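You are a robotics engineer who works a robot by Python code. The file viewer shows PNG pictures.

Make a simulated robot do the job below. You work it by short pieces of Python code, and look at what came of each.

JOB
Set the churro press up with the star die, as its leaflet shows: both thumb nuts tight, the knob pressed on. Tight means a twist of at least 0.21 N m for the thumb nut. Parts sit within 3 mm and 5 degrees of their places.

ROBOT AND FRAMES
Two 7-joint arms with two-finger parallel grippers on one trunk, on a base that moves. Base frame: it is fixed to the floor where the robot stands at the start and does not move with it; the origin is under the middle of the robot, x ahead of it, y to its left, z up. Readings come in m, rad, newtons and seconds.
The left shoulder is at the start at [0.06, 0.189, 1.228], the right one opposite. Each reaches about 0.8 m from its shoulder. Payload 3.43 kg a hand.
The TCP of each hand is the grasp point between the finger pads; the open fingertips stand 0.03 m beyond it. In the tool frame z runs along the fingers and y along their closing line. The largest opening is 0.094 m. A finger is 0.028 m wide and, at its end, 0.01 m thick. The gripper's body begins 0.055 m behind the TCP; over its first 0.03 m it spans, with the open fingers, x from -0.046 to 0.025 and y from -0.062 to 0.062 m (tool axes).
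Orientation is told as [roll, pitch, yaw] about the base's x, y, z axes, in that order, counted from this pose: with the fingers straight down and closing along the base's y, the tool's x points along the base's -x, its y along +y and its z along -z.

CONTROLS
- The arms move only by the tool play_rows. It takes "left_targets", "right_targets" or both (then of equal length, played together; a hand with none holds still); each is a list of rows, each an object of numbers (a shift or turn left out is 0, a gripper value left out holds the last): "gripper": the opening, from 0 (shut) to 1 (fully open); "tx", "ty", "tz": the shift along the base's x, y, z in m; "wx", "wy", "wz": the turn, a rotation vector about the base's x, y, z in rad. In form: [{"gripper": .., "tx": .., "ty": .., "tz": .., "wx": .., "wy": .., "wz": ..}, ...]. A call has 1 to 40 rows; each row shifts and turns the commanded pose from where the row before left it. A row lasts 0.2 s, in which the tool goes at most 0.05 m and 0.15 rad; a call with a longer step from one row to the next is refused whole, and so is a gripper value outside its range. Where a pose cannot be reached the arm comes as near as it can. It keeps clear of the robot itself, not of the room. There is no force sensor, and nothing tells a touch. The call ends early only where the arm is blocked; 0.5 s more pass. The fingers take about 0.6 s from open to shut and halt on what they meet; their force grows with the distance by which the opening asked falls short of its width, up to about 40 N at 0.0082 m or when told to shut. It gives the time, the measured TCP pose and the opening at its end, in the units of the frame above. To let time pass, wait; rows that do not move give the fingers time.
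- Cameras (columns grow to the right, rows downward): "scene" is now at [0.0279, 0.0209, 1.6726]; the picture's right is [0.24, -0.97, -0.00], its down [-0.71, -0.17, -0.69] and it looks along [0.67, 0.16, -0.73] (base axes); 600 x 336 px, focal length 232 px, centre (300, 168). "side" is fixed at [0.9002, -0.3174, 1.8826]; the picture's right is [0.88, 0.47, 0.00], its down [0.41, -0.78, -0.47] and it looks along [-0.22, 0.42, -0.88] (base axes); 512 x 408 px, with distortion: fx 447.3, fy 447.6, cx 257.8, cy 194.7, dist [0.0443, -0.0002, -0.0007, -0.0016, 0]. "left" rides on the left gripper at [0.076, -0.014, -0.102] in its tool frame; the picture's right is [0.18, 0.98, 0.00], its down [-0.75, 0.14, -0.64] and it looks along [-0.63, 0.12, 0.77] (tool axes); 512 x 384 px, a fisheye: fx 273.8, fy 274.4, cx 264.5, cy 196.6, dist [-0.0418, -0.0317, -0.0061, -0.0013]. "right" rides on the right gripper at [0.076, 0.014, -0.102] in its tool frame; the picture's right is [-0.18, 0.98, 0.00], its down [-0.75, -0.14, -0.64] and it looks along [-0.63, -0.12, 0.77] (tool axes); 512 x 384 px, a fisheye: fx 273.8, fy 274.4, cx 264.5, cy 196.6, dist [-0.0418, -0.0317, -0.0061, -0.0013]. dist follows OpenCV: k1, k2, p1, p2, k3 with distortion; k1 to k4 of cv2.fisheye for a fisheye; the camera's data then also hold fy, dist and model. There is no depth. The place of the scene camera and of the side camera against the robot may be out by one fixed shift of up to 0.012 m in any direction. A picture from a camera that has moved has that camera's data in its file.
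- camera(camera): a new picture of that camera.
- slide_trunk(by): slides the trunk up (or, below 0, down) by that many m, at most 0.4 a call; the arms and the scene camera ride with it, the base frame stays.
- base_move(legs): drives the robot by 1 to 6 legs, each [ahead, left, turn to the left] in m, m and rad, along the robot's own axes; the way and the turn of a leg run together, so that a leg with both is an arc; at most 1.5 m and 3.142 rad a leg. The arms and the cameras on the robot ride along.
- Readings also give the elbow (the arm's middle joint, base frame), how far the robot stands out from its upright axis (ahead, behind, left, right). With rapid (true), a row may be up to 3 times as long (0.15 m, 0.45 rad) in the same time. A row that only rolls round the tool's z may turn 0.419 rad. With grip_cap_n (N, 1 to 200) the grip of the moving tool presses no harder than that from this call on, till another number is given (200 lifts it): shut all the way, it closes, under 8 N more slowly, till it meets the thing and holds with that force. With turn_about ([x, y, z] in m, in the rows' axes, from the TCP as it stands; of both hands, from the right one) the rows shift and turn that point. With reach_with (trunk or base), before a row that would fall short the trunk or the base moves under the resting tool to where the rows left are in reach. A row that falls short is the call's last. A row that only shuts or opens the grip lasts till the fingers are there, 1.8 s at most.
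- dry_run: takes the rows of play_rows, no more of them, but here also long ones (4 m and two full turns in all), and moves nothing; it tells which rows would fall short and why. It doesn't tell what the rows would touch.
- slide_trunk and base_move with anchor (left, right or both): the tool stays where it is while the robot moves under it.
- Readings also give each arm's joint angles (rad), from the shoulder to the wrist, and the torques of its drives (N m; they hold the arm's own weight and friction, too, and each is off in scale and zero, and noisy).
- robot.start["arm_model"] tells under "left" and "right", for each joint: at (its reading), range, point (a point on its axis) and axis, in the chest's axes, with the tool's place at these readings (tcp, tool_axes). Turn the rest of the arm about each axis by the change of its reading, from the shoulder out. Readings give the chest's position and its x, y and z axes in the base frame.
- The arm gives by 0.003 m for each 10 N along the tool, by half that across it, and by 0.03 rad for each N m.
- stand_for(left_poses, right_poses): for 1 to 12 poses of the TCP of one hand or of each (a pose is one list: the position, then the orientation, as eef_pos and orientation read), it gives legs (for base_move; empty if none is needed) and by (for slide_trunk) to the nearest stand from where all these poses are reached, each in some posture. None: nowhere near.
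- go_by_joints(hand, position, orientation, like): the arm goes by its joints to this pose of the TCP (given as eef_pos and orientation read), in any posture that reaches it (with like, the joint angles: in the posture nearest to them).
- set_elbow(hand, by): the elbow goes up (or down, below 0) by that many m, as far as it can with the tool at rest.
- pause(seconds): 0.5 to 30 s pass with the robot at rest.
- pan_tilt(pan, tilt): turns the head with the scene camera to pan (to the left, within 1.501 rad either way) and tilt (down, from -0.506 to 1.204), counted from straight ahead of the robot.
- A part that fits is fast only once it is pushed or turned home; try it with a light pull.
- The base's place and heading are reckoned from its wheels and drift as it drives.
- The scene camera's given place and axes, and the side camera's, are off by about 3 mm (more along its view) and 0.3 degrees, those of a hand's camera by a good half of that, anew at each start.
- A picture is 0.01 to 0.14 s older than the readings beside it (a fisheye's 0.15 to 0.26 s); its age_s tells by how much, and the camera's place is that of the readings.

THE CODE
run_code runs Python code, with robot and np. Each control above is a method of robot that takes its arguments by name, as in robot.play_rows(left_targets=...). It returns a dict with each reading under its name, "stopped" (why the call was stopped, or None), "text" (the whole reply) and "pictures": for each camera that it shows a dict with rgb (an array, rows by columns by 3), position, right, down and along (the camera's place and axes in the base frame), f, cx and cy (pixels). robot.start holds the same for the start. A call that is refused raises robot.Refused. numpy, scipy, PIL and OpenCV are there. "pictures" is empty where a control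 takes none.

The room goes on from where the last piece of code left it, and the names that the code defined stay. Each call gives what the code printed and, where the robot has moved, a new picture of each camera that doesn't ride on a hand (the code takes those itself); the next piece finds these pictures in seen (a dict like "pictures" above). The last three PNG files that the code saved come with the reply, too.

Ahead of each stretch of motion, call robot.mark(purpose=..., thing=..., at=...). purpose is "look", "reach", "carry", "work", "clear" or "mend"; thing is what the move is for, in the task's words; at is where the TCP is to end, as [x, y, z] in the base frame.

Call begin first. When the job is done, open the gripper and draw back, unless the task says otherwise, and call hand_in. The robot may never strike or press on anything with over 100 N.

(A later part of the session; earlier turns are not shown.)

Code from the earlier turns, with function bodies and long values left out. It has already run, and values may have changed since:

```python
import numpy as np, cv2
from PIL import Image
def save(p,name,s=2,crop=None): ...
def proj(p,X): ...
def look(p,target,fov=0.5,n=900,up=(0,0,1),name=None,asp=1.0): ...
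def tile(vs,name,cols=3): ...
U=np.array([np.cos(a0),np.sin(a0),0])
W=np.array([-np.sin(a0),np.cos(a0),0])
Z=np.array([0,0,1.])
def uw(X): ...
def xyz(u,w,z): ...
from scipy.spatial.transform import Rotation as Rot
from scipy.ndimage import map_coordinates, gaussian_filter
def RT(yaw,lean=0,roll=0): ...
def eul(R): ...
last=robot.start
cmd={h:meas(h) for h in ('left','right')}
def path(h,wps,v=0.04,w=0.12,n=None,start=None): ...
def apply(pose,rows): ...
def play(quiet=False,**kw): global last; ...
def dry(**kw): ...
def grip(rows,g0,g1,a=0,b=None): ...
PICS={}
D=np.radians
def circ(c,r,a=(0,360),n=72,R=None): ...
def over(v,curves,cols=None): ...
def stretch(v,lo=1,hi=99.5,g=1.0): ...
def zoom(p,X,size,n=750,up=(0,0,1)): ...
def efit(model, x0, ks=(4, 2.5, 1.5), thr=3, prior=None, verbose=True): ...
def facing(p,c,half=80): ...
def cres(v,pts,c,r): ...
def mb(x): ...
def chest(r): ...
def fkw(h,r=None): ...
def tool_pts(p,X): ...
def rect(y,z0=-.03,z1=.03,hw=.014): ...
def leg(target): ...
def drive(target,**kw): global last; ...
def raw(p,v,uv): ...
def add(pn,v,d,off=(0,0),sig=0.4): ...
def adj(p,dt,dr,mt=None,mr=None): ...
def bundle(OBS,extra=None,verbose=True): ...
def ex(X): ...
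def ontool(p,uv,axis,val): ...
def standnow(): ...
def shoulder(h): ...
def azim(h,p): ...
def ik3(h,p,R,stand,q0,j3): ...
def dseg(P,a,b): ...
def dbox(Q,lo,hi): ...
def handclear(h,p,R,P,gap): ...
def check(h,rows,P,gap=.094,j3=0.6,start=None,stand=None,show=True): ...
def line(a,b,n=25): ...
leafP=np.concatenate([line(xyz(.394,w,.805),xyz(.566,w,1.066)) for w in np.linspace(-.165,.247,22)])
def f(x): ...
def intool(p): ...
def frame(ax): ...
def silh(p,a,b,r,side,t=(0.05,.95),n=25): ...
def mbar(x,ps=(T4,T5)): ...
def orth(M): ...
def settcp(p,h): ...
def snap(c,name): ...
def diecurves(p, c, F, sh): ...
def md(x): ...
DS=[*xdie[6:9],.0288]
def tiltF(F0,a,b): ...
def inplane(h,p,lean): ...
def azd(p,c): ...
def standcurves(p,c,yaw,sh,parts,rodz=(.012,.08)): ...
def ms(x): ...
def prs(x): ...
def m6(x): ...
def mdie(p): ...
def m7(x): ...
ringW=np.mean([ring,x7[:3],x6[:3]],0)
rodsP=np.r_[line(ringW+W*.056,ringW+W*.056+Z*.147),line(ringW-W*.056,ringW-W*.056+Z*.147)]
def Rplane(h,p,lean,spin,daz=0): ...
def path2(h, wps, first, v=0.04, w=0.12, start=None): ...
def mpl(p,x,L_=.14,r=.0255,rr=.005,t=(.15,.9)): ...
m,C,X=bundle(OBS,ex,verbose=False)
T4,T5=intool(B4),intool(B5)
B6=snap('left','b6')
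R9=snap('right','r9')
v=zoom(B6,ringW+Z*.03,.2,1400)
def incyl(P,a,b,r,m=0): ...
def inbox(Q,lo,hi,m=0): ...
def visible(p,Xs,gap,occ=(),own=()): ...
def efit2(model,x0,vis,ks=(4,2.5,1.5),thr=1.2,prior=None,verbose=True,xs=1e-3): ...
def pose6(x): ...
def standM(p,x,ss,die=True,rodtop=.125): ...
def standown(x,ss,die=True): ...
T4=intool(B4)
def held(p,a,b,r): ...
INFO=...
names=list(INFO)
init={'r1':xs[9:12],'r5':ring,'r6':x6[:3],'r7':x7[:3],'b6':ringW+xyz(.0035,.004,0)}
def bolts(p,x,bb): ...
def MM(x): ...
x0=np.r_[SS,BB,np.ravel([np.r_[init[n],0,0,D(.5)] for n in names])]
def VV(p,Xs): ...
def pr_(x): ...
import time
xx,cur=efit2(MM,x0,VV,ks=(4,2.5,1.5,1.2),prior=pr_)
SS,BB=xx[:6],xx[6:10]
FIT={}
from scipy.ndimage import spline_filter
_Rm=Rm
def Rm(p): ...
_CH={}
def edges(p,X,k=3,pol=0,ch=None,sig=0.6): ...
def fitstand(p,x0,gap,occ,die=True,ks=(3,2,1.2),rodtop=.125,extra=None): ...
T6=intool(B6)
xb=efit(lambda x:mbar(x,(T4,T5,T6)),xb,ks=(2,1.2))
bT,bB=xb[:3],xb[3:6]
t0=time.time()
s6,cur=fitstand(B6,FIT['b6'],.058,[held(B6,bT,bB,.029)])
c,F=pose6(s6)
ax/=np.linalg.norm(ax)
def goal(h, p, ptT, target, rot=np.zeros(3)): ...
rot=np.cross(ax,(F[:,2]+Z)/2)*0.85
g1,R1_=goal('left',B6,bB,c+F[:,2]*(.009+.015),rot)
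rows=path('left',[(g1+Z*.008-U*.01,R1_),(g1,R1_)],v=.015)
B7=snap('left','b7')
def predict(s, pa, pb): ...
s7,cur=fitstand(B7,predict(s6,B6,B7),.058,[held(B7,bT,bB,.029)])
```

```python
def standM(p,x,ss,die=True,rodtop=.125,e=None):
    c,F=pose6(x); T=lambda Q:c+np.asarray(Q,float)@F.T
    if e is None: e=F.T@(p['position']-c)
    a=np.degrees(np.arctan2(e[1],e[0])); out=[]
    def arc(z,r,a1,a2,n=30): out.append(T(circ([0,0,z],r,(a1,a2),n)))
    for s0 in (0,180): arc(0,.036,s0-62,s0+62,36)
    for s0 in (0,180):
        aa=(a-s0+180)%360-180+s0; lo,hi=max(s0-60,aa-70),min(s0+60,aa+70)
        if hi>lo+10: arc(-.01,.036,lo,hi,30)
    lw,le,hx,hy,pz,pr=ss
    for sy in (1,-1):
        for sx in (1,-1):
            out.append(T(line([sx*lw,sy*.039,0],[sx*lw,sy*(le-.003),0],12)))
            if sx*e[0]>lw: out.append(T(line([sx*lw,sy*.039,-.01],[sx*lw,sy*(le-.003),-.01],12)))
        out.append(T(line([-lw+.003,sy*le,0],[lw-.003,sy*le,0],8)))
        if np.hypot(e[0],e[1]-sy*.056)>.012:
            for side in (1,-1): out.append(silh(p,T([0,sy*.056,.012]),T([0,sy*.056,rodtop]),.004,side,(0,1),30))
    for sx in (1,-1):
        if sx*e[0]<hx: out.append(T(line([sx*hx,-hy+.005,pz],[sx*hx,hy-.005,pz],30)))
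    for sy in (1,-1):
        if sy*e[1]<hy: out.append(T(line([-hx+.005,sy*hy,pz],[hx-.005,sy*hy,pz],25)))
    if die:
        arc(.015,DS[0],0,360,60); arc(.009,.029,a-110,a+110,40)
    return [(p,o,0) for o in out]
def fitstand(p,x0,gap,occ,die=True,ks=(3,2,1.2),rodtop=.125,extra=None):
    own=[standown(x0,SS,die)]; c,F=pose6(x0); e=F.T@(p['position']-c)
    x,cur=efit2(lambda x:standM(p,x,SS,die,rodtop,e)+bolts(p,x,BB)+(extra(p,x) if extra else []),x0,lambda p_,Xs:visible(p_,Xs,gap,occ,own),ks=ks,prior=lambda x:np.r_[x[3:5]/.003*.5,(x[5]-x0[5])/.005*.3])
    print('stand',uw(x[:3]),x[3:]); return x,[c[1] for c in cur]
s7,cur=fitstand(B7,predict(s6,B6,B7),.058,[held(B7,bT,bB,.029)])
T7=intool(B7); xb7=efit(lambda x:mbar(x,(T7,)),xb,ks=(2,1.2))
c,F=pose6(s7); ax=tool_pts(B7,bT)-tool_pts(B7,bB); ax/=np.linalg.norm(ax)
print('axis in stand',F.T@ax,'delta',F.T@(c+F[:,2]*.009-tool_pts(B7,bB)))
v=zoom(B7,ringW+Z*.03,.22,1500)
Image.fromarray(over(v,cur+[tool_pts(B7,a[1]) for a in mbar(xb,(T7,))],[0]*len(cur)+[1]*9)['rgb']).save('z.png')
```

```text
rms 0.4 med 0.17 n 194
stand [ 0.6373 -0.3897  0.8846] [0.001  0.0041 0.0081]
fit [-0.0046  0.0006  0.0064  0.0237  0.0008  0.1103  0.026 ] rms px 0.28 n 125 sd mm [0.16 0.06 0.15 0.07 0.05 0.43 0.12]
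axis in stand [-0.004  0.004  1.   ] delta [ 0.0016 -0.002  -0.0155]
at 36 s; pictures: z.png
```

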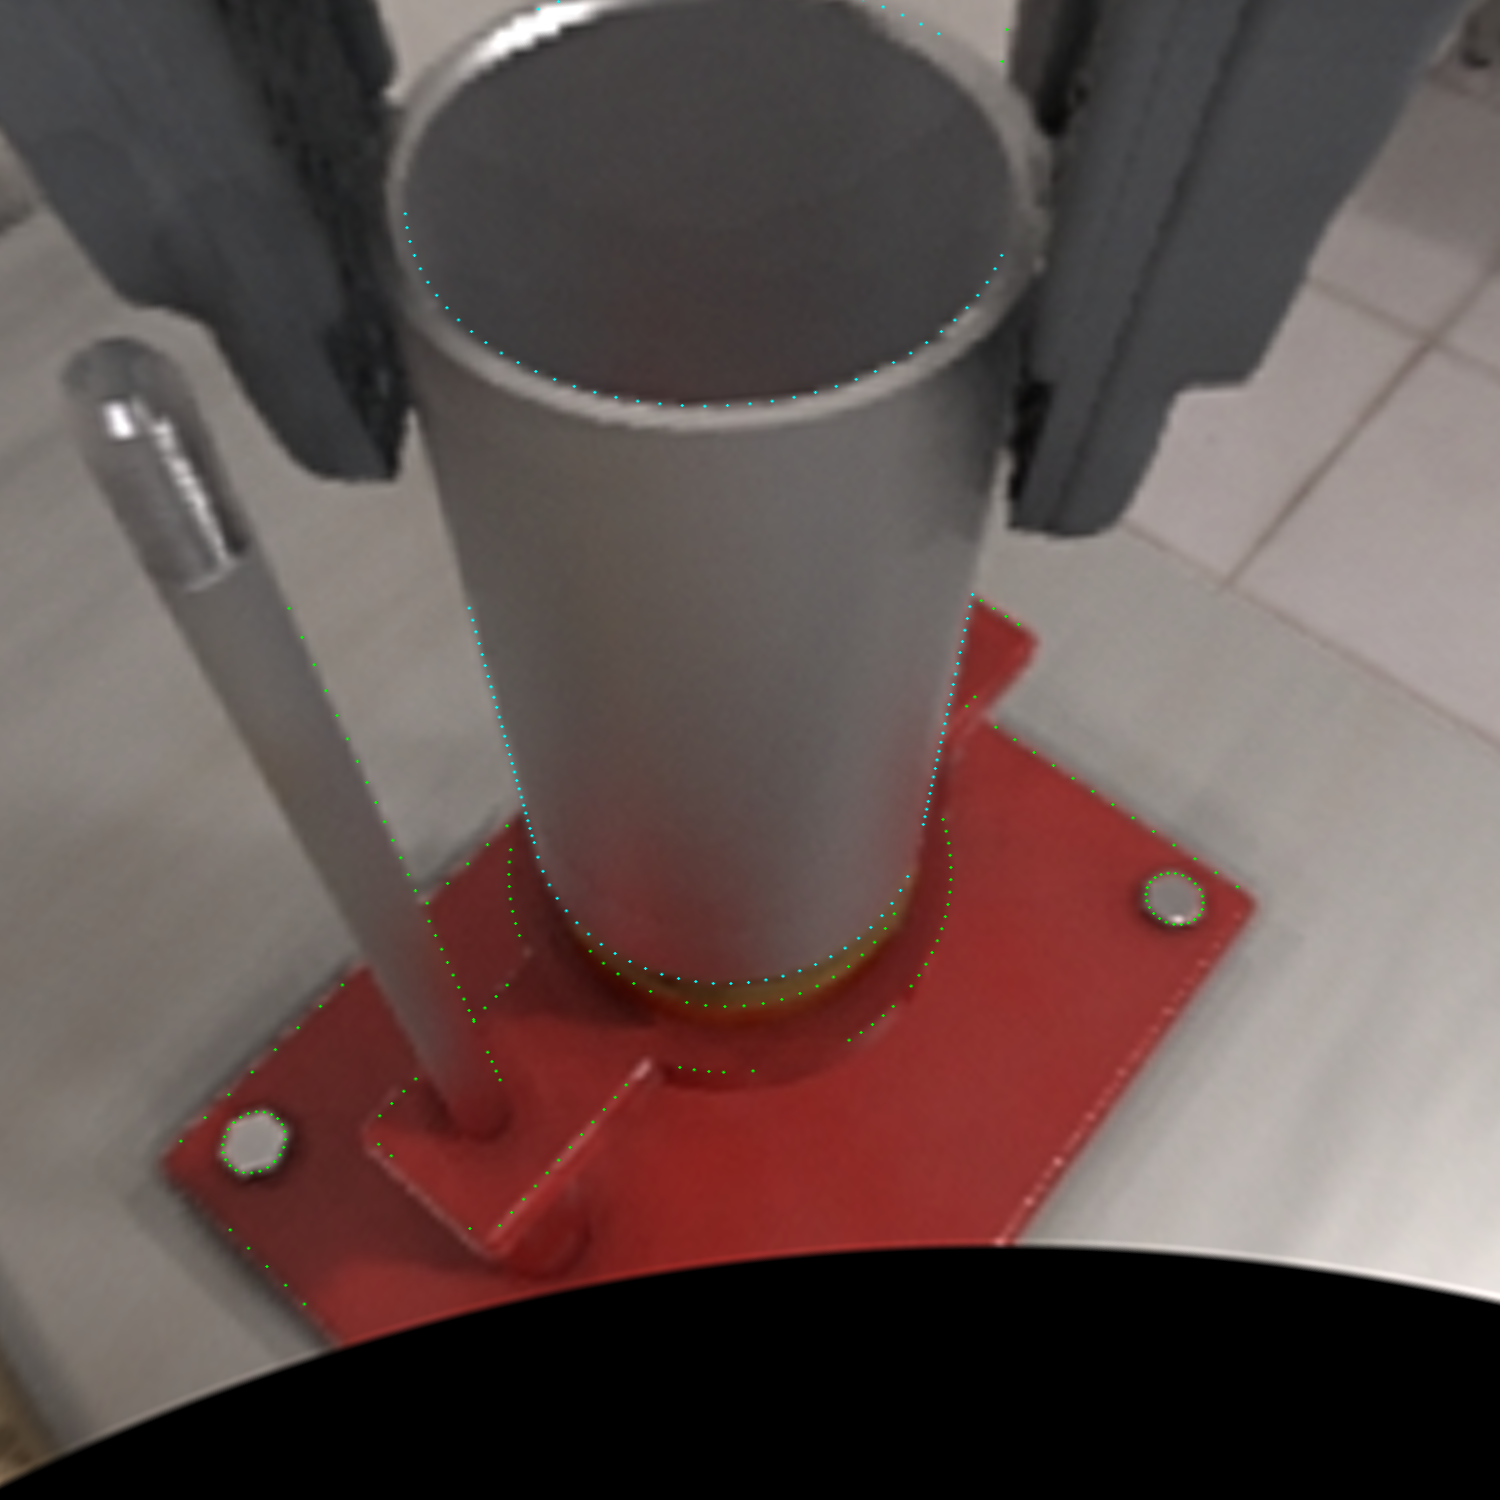

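```python
dl=F@np.array([.0014,-.0018,0]); p0=cmd['left'][0]; Rl=cmd['left'][1]
rows=path('left',[(p0+dl-Z*.005,Rl),(p0+dl-Z*.0163,Rl)],v=.0045)
play(left=rows)
B8=snap('left','b8')
s8,cur=fitstand(B8,predict(s7,B7,B8),.058,[held(B8,bT,bB,.029)])
T8=intool(B8); xb8=efit(lambda x:mbar(x,(T8,)),xb,ks=(2,1.2))
c,F=pose6(s8); ax=tool_pts(B8,bT)-tool_pts(B8,bB); ax/=np.linalg.norm(ax)
print('axis in stand',F.T@ax,'delta',F.T@(c+F[:,2]*.009-tool_pts(B8,bB)))
v=zoom(B8,ringW+Z*.03,.22,1500)
Image.fromarray(over(v,cur+[tool_pts(B8,a[1]) for a in mbar(xb,(T8,))],[0]*len(cur)+[1]*9)['rgb']).save('z.png')
tile([zoom(snap('side','s_b'),ringW+Z*.03,.2,700),zoom(snap('scene','c_b'),ringW+Z*.03,.2,700)],'z2.png',2)
```

```text
left t 37.4 pos [ 0.7363 -0.0782  1.0093] uw [ 0.6323 -0.3854  1.0093] err mm [-1.9 -1.3  3.9] rot [-0.0014 -0.008  -0.0011] gap 0.0572 
  q [-0.796, 0.801, 0.356, 1.185, 0.017, 0.539, -0.023] tq [1.11, -12.96, -8.42, -3.82, -0.23, -0.14, -0.07] stopped None
b8 camtcp-cmd [-2.1 -0.8  4.1] [-0.001  -0.0083 -0.0017] read-cmd [-1.9 -1.3  3.9]
rms 0.4 med 0.17 n 255
stand [ 0.6363 -0.3899  0.8863] [0.002  0.007  0.0063]
fit [-0.0045  0.0006  0.0064  0.024   0.0007  0.111   0.026 ] rms px 0.26 n 129 sd mm [0.15 0.06 0.14 0.06 0.05 0.41 0.12]
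axis in stand [-0.0058  0.0077  1.    ] delta [ 0.0004 -0.0002  0.0005]
at 37 s; pictures: scene, side, z.png, z2.png
```

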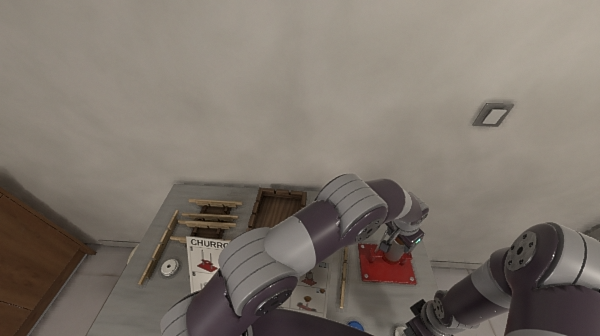

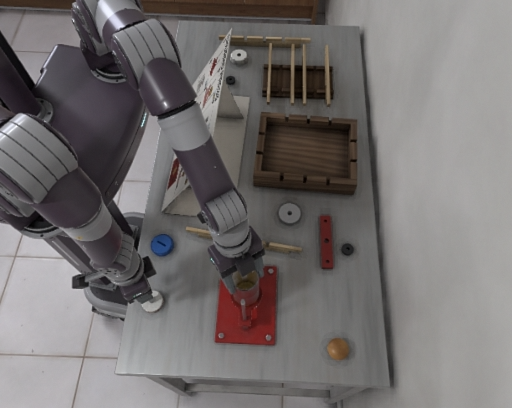

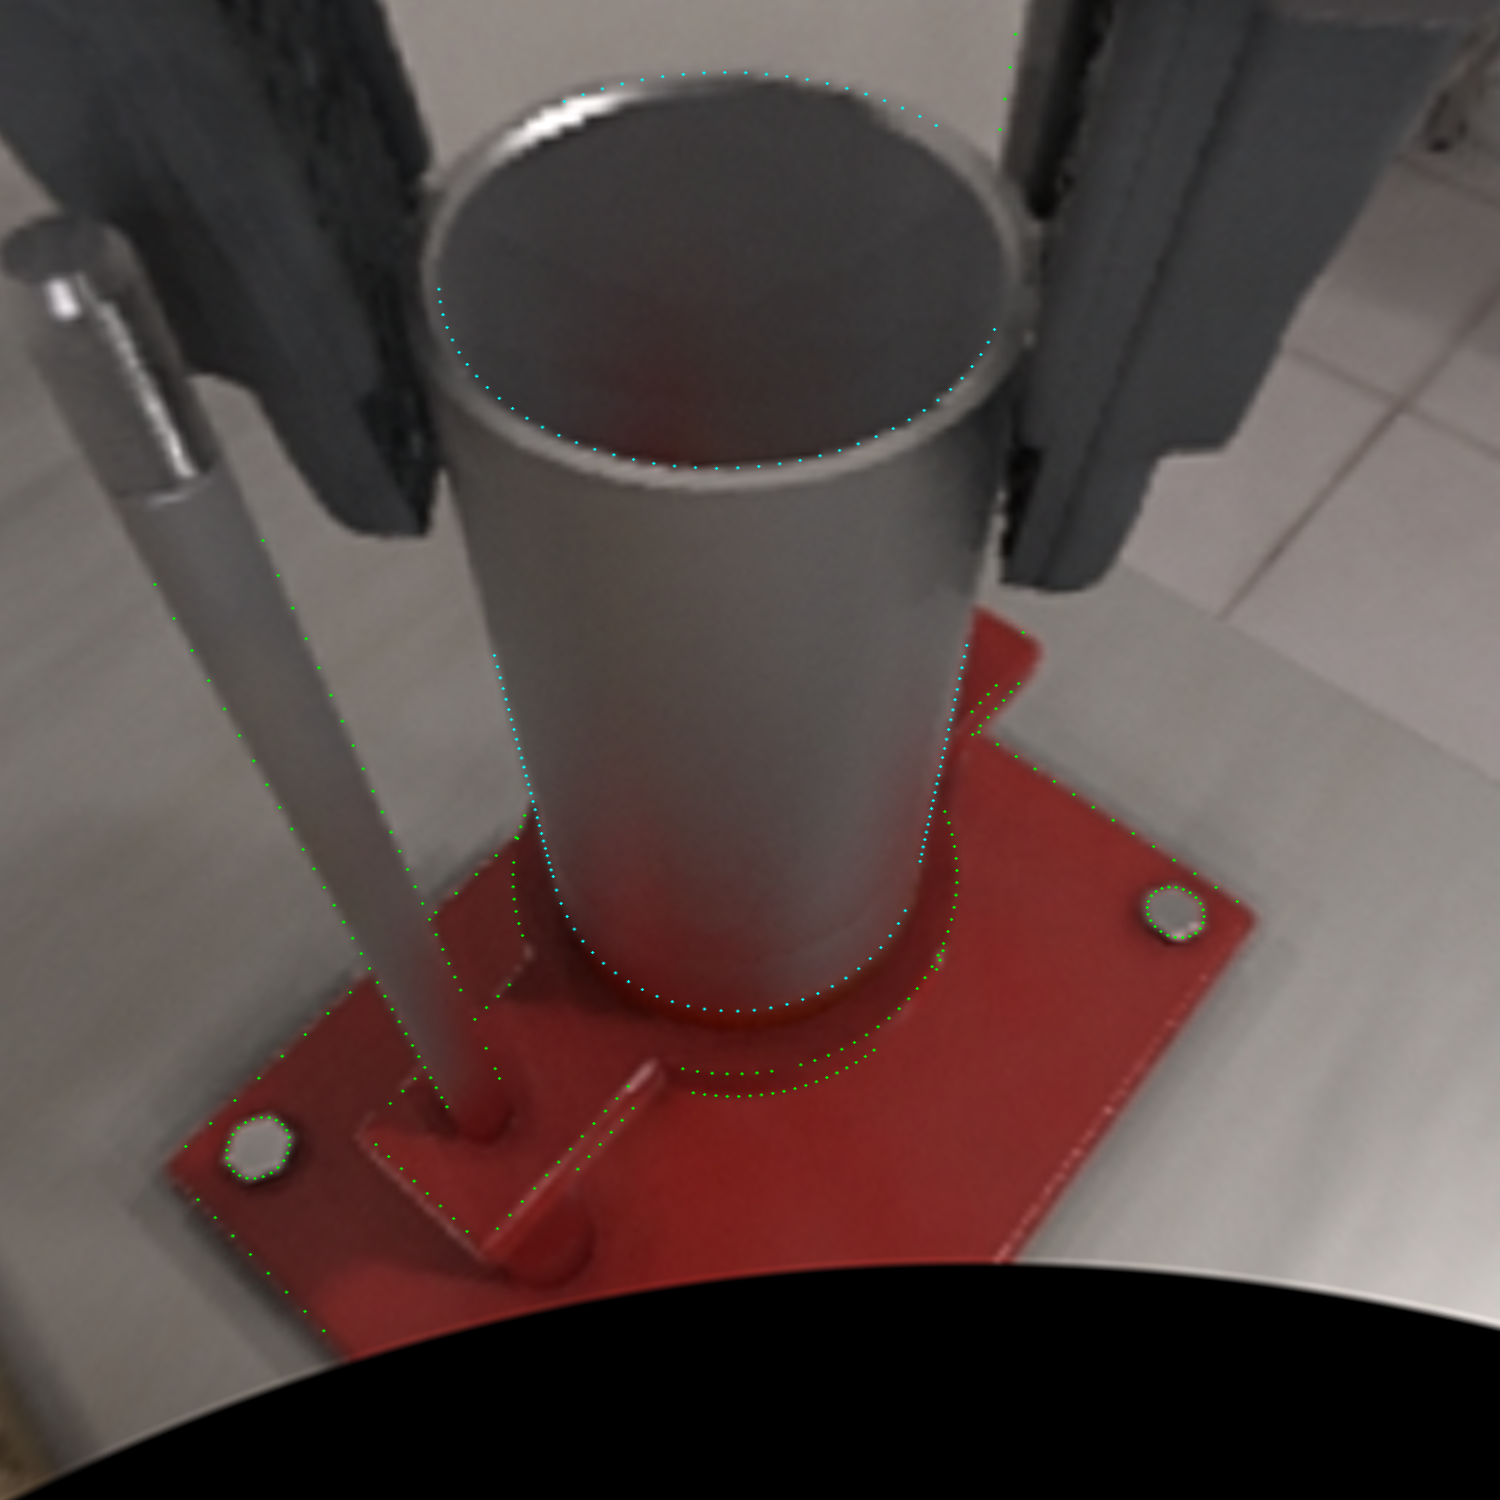

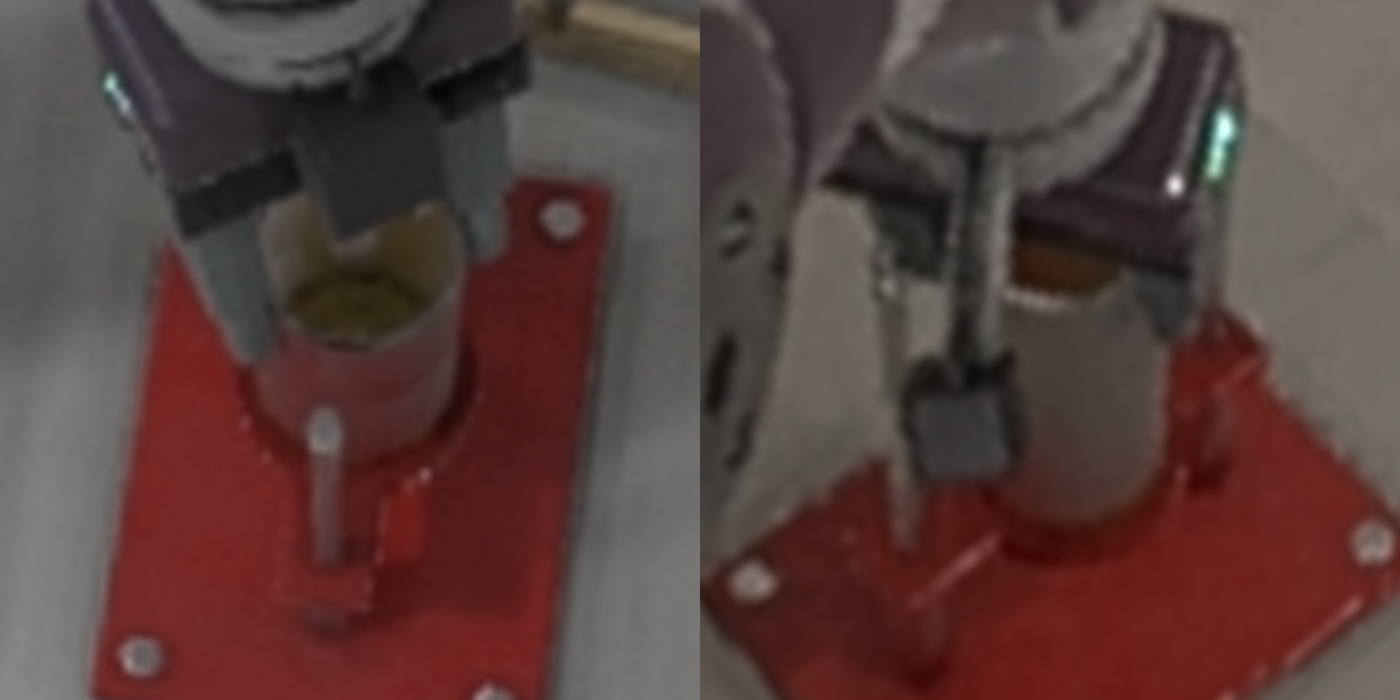

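```python
def mplT(p,x,t=(.12,.9)):
    b=x[:3]; top=x[3:6]; F=frame(top-b); e=F.T@(p['position']-b); a=np.degrees(np.arctan2(e[1],e[0]))
    return [(p,circ(b,x[6],(a+25,a+150),25,F),0),(p,circ(b,x[6],(a-150,a-25),25,F),0),(p,silh(p,b,top,x[7],1,t,40),0),(p,silh(p,b,top,x[7],-1,t,40),0)]
T9=intool(R9); tp,tR=R9['tcp']
b0=tR.T@(X['pbase']-tp); t0_=tR.T@(X['ptip']-tp); print(b0,t0_)
vv=look(T9,[0,0,.04],.9,1200,up=(-1,0,0))
Image.fromarray(over(stretch(vv),[c[1] for c in mplT(T9,np.r_[b0,t0_,.0248,.006])]+[t0_,b0])['rgb']).save('z.png')
p0=cmd['left'][0]; e0=eul(cmd['left'][1]); print(np.degrees(e0),np.degrees(azim('left',p0)))
LC=D(20); park=xyz(.70,-.205,1.11)
rowsL=path('left',[(p0+Z*.04,cmd['left'][1]),(p0+xyz(0,.02,.085),RT(azim('left',p0),D(17))),(park,RT(azim('left',park)-D(12),LC))])
grip(rowsL,.070,.076,4)
rodsP=np.r_[line(ringW+W*.056,ringW+W*.056+Z*.15),line(ringW-W*.056,ringW-W*.056+Z*.15)]
barP=circ(ringW+Z*.119,.029,n=24)
check('left',rowsL,np.r_[rodsP+W*.004,leafP],gap=.07,j3=.36); dry(left=rowsL)
```

```text
[ 0.0025 -0.0014  0.1214] [ 0.0023 -0.0009 -0.0188]
[ -0.5716 -14.4025 -30.204 ] -29.705738231395774
[ 0.635 -0.385  1.017] [-0.79  0.8   0.36  1.16  0.03  0.58 -0.03] 0.0 {'finger': 21, 'body': 28, 'cam': 76, 'wrist': 61, 'fore': 136}
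[ 0.635 -0.385  1.046] [-0.79  0.74  0.36  1.16  0.02  0.64 -0.03] 0.0 {'finger': 28, 'body': 57, 'cam': 97, 'wrist': 89, 'fore': 165}
[ 0.634 -0.372  1.084] [-0.78  0.62  0.36  1.26  0.01  0.62 -0.03] 0.0 {'finger': 31, 'body': 94, 'cam': 130, 'wrist': 125, 'fore': 202}
[ 0.638 -0.352  1.096] [-0.75  0.55  0.36  1.35  0.02  0.58 -0.05] 0.0 {'finger': 39, 'body': 108, 'cam': 122, 'wrist': 136, 'fore': 214}
[ 0.648 -0.326  1.102] [-0.7   0.49  0.36  1.44  0.04  0.53 -0.09] 0.0 {'finger': 39, 'body': 118, 'cam': 110, 'wrist': 144, 'fore': 212}
[ 0.66  -0.294  1.106] [-0.63  0.43  0.36  1.53  0.07  0.48 -0.16] 0.0 {'finger': 41, 'body': 127, 'cam': 98, 'wrist': 150, 'fore': 205}
[ 0.677 -0.255  1.109] [-0.54  0.39  0.36  1.61  0.13  0.44 -0.27] 0.0 {'finger': 60, 'body': 130, 'cam': 93, 'wrist': 143, 'fore': 201}
[ 0.693 -0.219  1.11 ] [-0.45  0.36  0.36  1.66  0.18  0.43 -0.38] 0.0 {'finger': 89, 'body': 120, 'cam': 97, 'wrist': 143, 'fore': 203}
[ 0.7   -0.205  1.11 ] [-0.41  0.36  0.36  1.67  0.21  0.42 -0.42] 0.0 {'finger': 102, 'body': 118, 'cam': 99, 'wrist': 146, 'fore': 206}
min mm {'finger': 21, 'body': 28, 'cam': 76, 'wrist': 61, 'fore': 136}
every row is in reach
at 37 s; pictures: scene, side, z.png
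```

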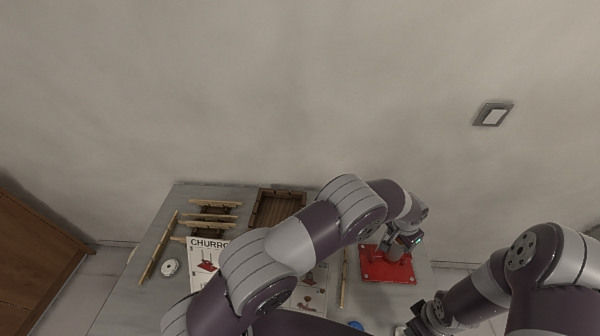

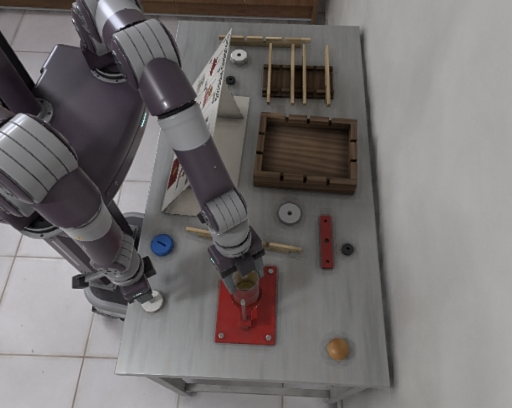

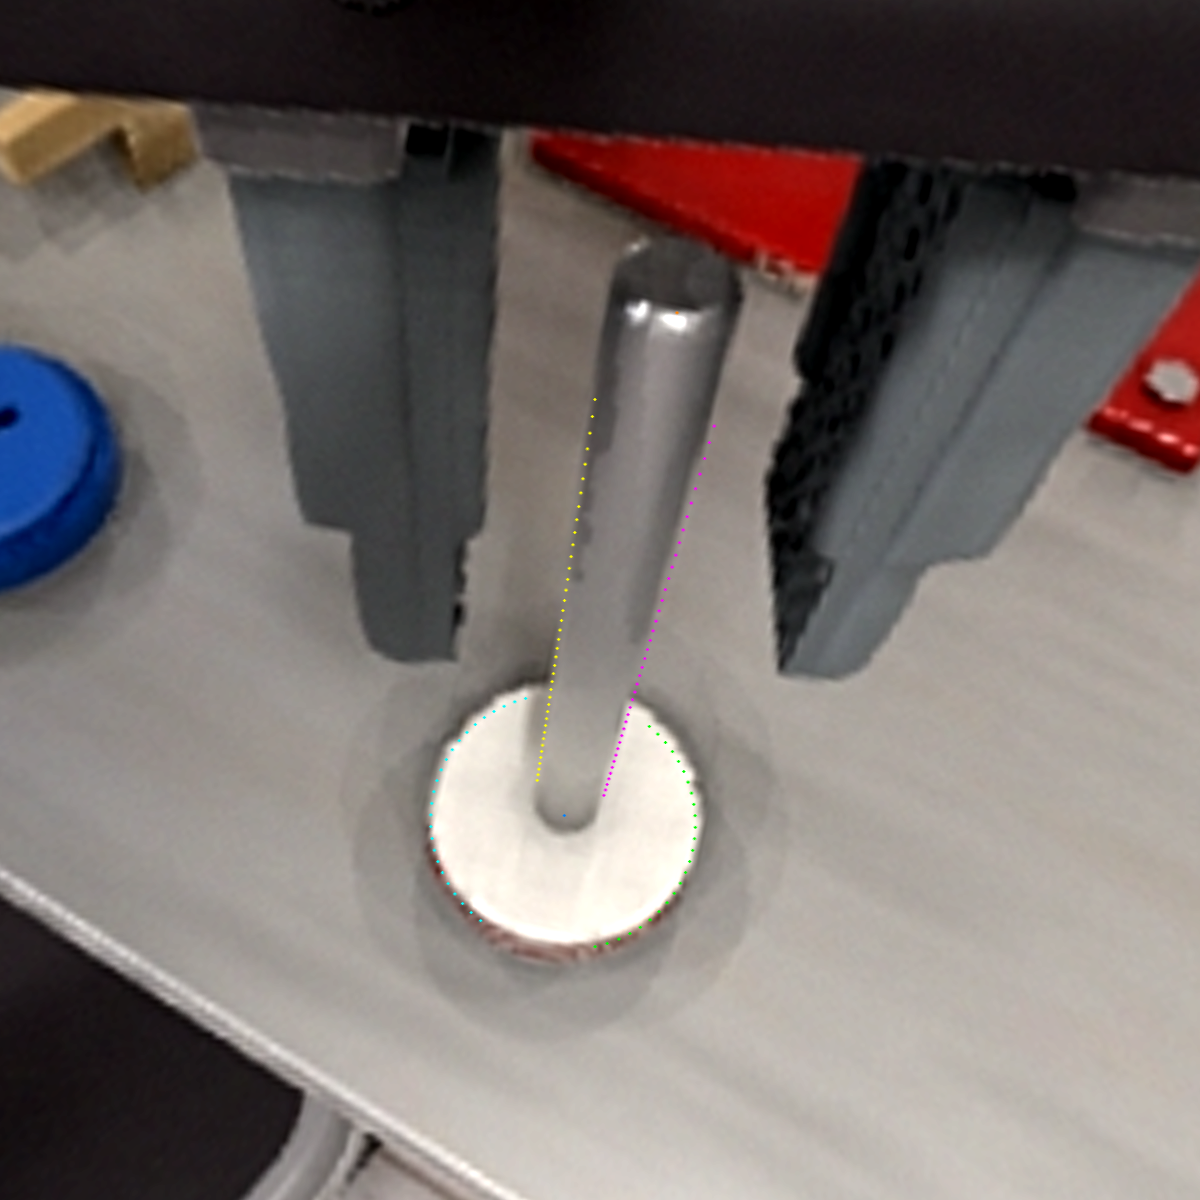

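```python
robot.mark(purpose="clear",thing="barrel",at=list(park))
play(left=[dict(gripper=.070/.094)],quiet=True)
play(left=rowsL)
robot.mark(purpose="reach",thing="plunger",at=list(cmd['right'][0]))
play(right=[dict(gripper=0.0)],grip_cap_n=35)
B9=snap('left','b9'); R10=snap('right','r10'); save(B9,'l.png',2)
T10=intool(R10)
xp=efit(lambda x:mplT(T10,x),np.r_[b0+[-.0015,0,-.001],t0_+[-.0015,0,-.001],.0252,.0055],ks=(2.5,1.5,1.2),thr=1.2,prior=lambda x:np.r_[(x[5]-x[2]+.14)*1e4,(x[7]-.0055)*3e3,(x[6]-.0253)*3e3,(x[3]-x[0])*1e3])
vv=look(T10,[0,0,.04],.9,1200,up=(-1,0,0))
Image.fromarray(over(stretch(vv),[c[1] for c in mplT(T10,xp)]+[xp[:3],xp[3:6]])['rgb']).save('z.png')
```

```text
left t 40.5 pos [0.7222 0.1161 1.1136] uw [ 0.7025 -0.2037  1.1136] err mm [1.7 2.3 3.6] rot [ 0.0026 -0.001  -0.0017] gap 0.0763 
  q [-0.414, 0.291, 0.463, 1.607, 0.187, 0.447, -0.401] tq [-0.48, -11.54, -9.26, -4.47, -0.01, -0.37, 0.01] stopped None
right t 42.0 pos [ 0.5422 -0.1873  0.9408] uw [ 0.4101 -0.401   0.9408] err mm [-2.5  2.1  2.6] rot [-0.0029 -0.0041 -0.0022] gap 0.0113 
  q [0.391, -0.134, 1.309, 1.963, -0.578, 0.0, -0.503] tq [0.3, -4.47, -10.98, -1.2, -0.18, -0.11, -0.06] stopped None
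b9 camtcp-cmd [1.9 1.5 2.8] [ 0.0027 -0.0028  0.0006] read-cmd [1.4 2.5 3.7]
r10 camtcp-cmd [-2.2  2.2  1.3] [ 0.0019 -0.0028  0.0006] read-cmd [-2.5  2.1  2.6]
fit [ 0.002  -0.0011  0.1208  0.0018 -0.0012 -0.0192  0.0253  0.0056] rms px 0.45 n 128 sd mm [0.48 0.13 1.46 0.78 0.19 1.47 0.15 0.07]
at 42 s; pictures: scene, side, l.png, z.png
```

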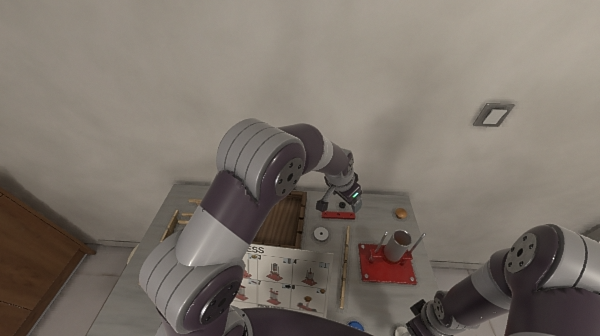

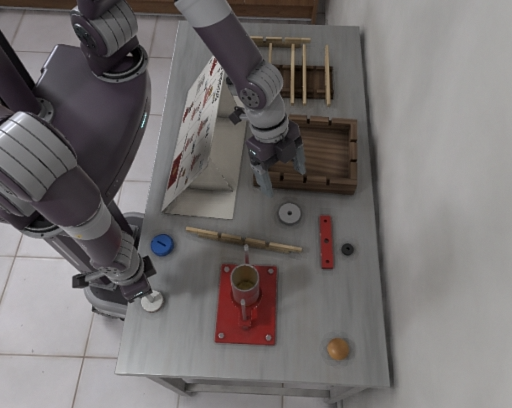

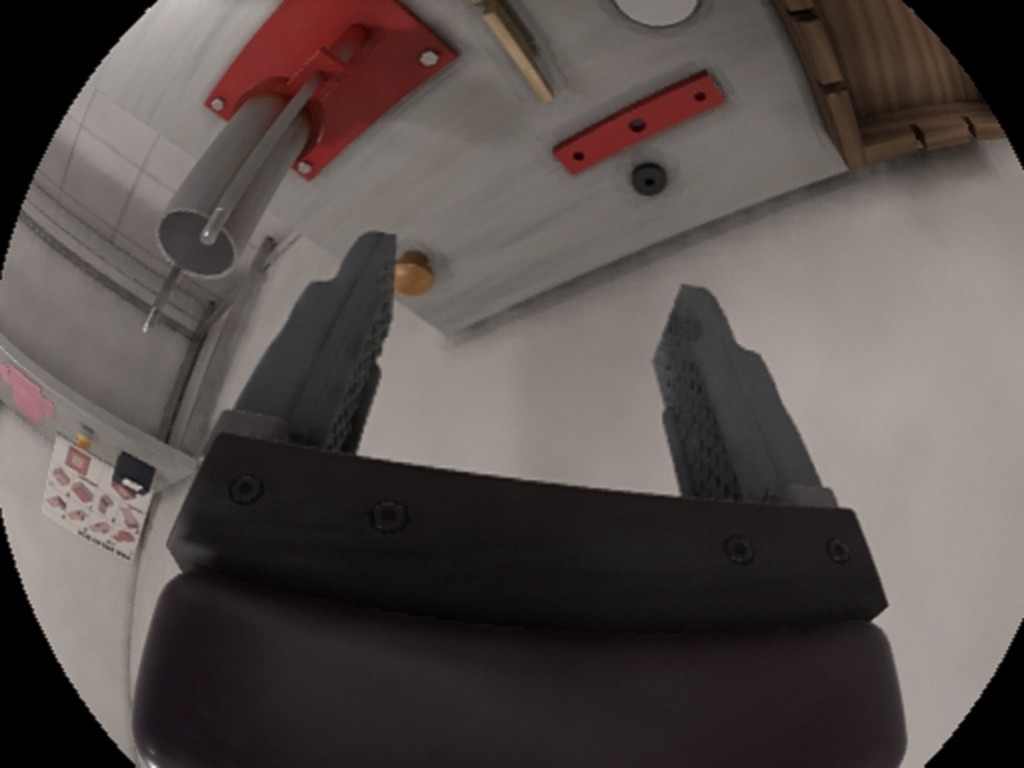

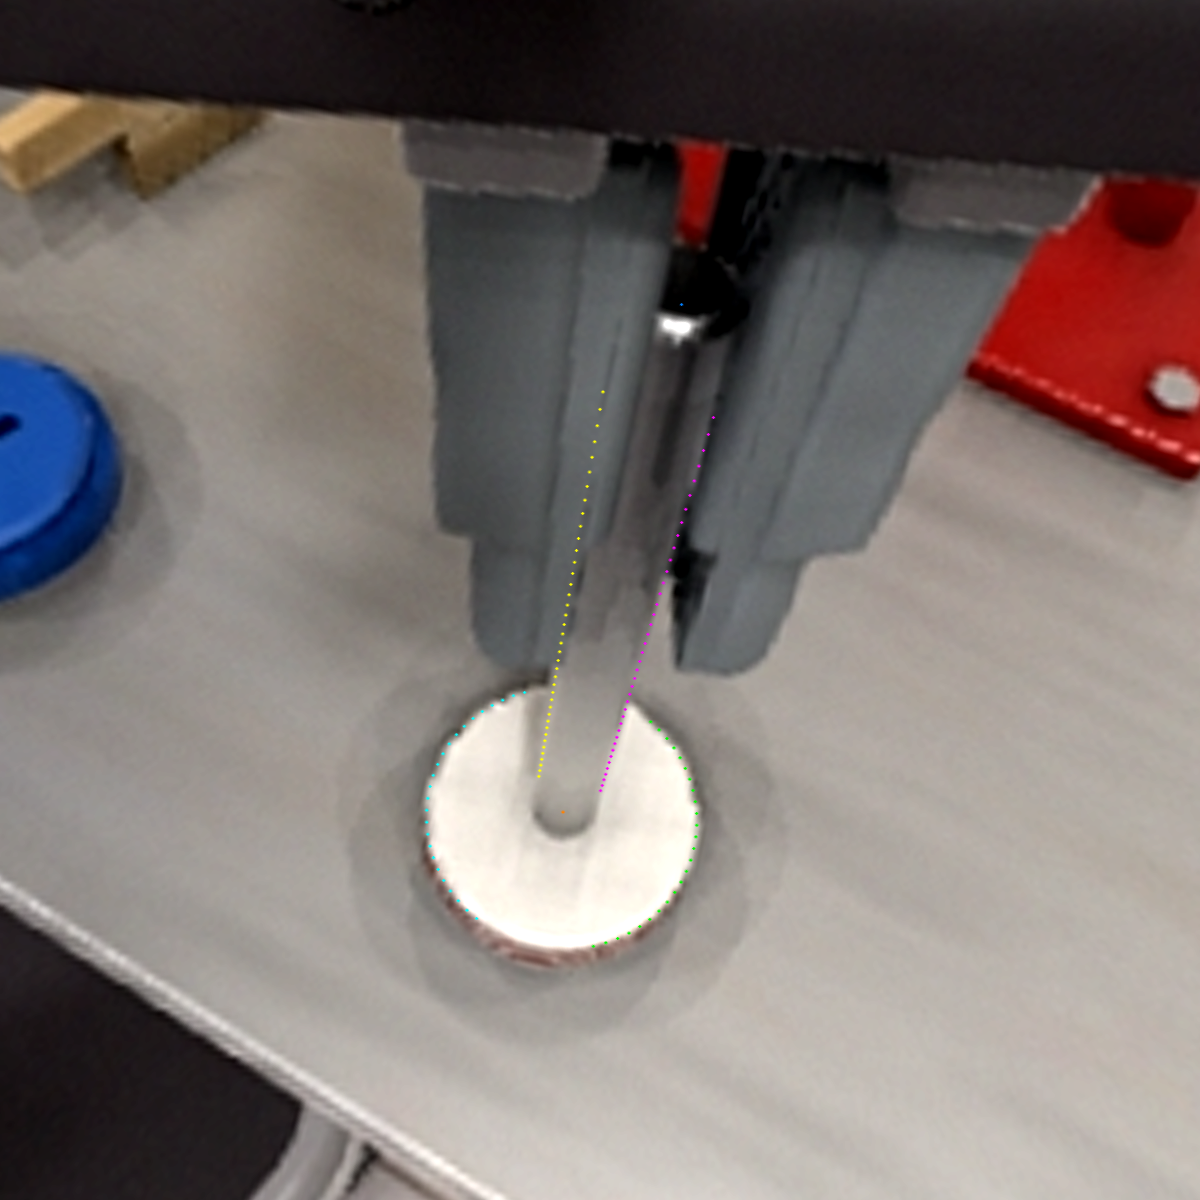

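```python
p0=cmd['right'][0]; Rr=cmd['right'][1]
pB=np.array([xp[0],xp[1],.139]); offR=np.array([-.0012,0.0005,.0015])
hov=ringW+Z*(.119+.014)-Rr@pB-offR
rows=path('right',[(p0+Z*.03,Rr),(xyz(.46,-.402,1.06),Rr),(xyz(.55,-.397,1.158),Rr),(xyz(.605,uw(hov)[1],1.166),Rr),(hov,Rr)])
check('right',rows,rodsP,gap=.012,j3=.4)
pp=cmd['right']; o=[]
for r in rows:
    pp=apply(pp,[r]); b=pp[0]+pp[1]@pB
    o.append((round(uw(b)[0],3),round(b[2],3)))
print(o); dry(right=rows)
```

```text
[ 0.411 -0.404  0.949] [ 0.4  -0.09  1.22  2.01 -0.6   0.   -0.49] 0.0001 {'finger': 203, 'body': 177, 'cam': 220, 'wrist': 183, 'fore': 212}
[ 0.412 -0.404  0.976] [ 0.4   0.41  0.46  2.5   0.   -0.22 -1.09] 0.0 {'finger': 203, 'body': 177, 'cam': 226, 'wrist': 189, 'fore': 225}
[ 0.424 -0.404  1.009] [ 0.36  0.28  0.4   2.52  0.01 -0.05 -1.06] 0.0 {'finger': 191, 'body': 167, 'cam': 226, 'wrist': 190, 'fore': 235}
[ 0.445 -0.403  1.039] [ 0.31  0.14  0.39  2.46 -0.    0.15 -1.  ] 0.0 {'finger': 171, 'body': 156, 'cam': 223, 'wrist': 188, 'fore': 241}
[ 0.466 -0.402  1.068] [ 0.26  0.04  0.39  2.38 -0.    0.33 -0.95] 0.0 {'finger': 154, 'body': 152, 'cam': 225, 'wrist': 191, 'fore': 251}
[ 0.486 -0.401  1.1  ] [ 0.23 -0.03  0.39  2.28 -0.    0.5  -0.91] 0.0 {'finger': 139, 'body': 158, 'cam': 234, 'wrist': 200, 'fore': 266}
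[ 0.51  -0.399  1.13 ] [ 0.19 -0.07  0.39  2.16 -0.    0.66 -0.88] 0.0 {'finger': 130, 'body': 170, 'cam': 246, 'wrist': 212, 'fore': 283}
[ 0.536 -0.398  1.152] [ 0.15 -0.06  0.4   2.03 -0.    0.77 -0.84] 0.0 {'finger': 125, 'body': 180, 'cam': 255, 'wrist': 221, 'fore': 295}
[ 0.566 -0.396  1.162] [ 0.12  0.    0.4   1.91 -0.    0.84 -0.81] 0.0 {'finger': 117, 'body': 184, 'cam': 253, 'wrist': 221, 'fore': 297}
[ 0.602 -0.393  1.166] [ 0.08  0.09  0.4   1.76 -0.    0.9  -0.77] 0.0 {'finger': 109, 'body': 186, 'cam': 239, 'wrist': 218, 'fore': 296}
[ 0.628 -0.393  1.16 ] [ 0.06  0.17  0.4   1.65 -0.    0.92 -0.75] 0.0 {'finger': 99, 'body': 180, 'cam': 224, 'wrist': 211, 'fore': 288}
[ 0.638 -0.393  1.155] [ 0.06  0.21  0.4   1.62 -0.    0.92 -0.75] 0.0 {'finger': 95, 'body': 175, 'cam': 216, 'wrist': 206, 'fore': 284}
min mm {'finger': 95, 'body': 152, 'cam': 216, 'wrist': 183, 'fore': 212}
[(np.float64(0.41), np.float64(0.81)), (np.float64(0.411), np.float64(0.837)), (np.float64(0.423), np.float64(0.87)), (np.float64(0.444), np.float64(0.9)), (np.float64(0.464), np.float64(0.929)), (np.float64(0.485), np.float64(0.961)), (np.float64(0.508), np.float64(0.991)), (np.float64(0.534), np.float64(1.013)), (np.float64(0.564), np.float64(1.023)), (np.float64(0.6), np.float64(1.027)), (np.float64(0.627), np.float64(1.021)), (np.float64(0.637), np.float64(1.016))]
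every row is in reach
at 42 s; pictures: scene, side
```

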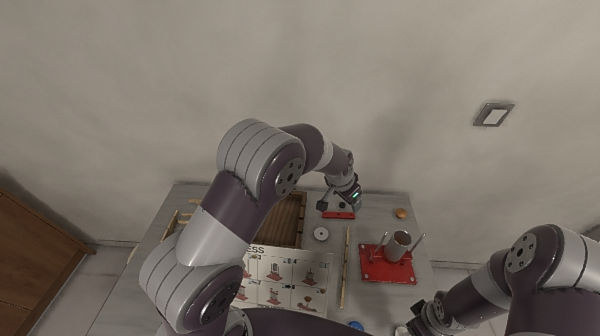

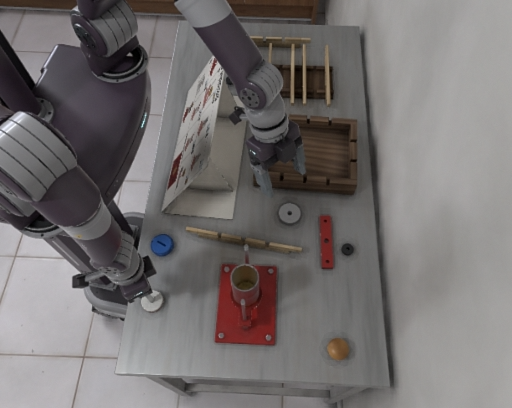

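```python
robot.mark(purpose="carry",thing="plunger",at=list(hov-Z*.118))
play(right=rows)
R11=snap('right','r11'); B10=snap('left','b10'); print(last['chest position'])
top=ringW+Z*.119
va=zoom(R11,top,.17,900); vb=zoom(B10,top+W*.003,.14,900)
tile([va,vb],'z.png',2); save(R11,'r.png',2)
```

```text
right t 45.2 pos [ 0.7414 -0.0826  1.1574] uw [ 0.635  -0.3915  1.1574] err mm [-3.7 -0.3  1.9] rot [-0.0037 -0.0035 -0.0002] gap 0.0113 
  q [0.047, 0.403, -0.047, 1.902, -0.003, 0.878, -0.735] tq [-0.09, -10.51, -12.59, -5.7, -0.08, 0.02, 0.0] stopped None
r11 camtcp-cmd [-3.3  0.3  1.2] [-0.001  -0.0024  0.001 ] read-cmd [-3.7 -0.3  1.9]
b10 camtcp-cmd [1.8 1.5 3. ] [ 0.0029 -0.0032  0.0006] read-cmd [1.3 2.4 3.8]
[0.2596, -0.002, 1.2251]
at 45 s; pictures: scene, side, z.png, r.png
```

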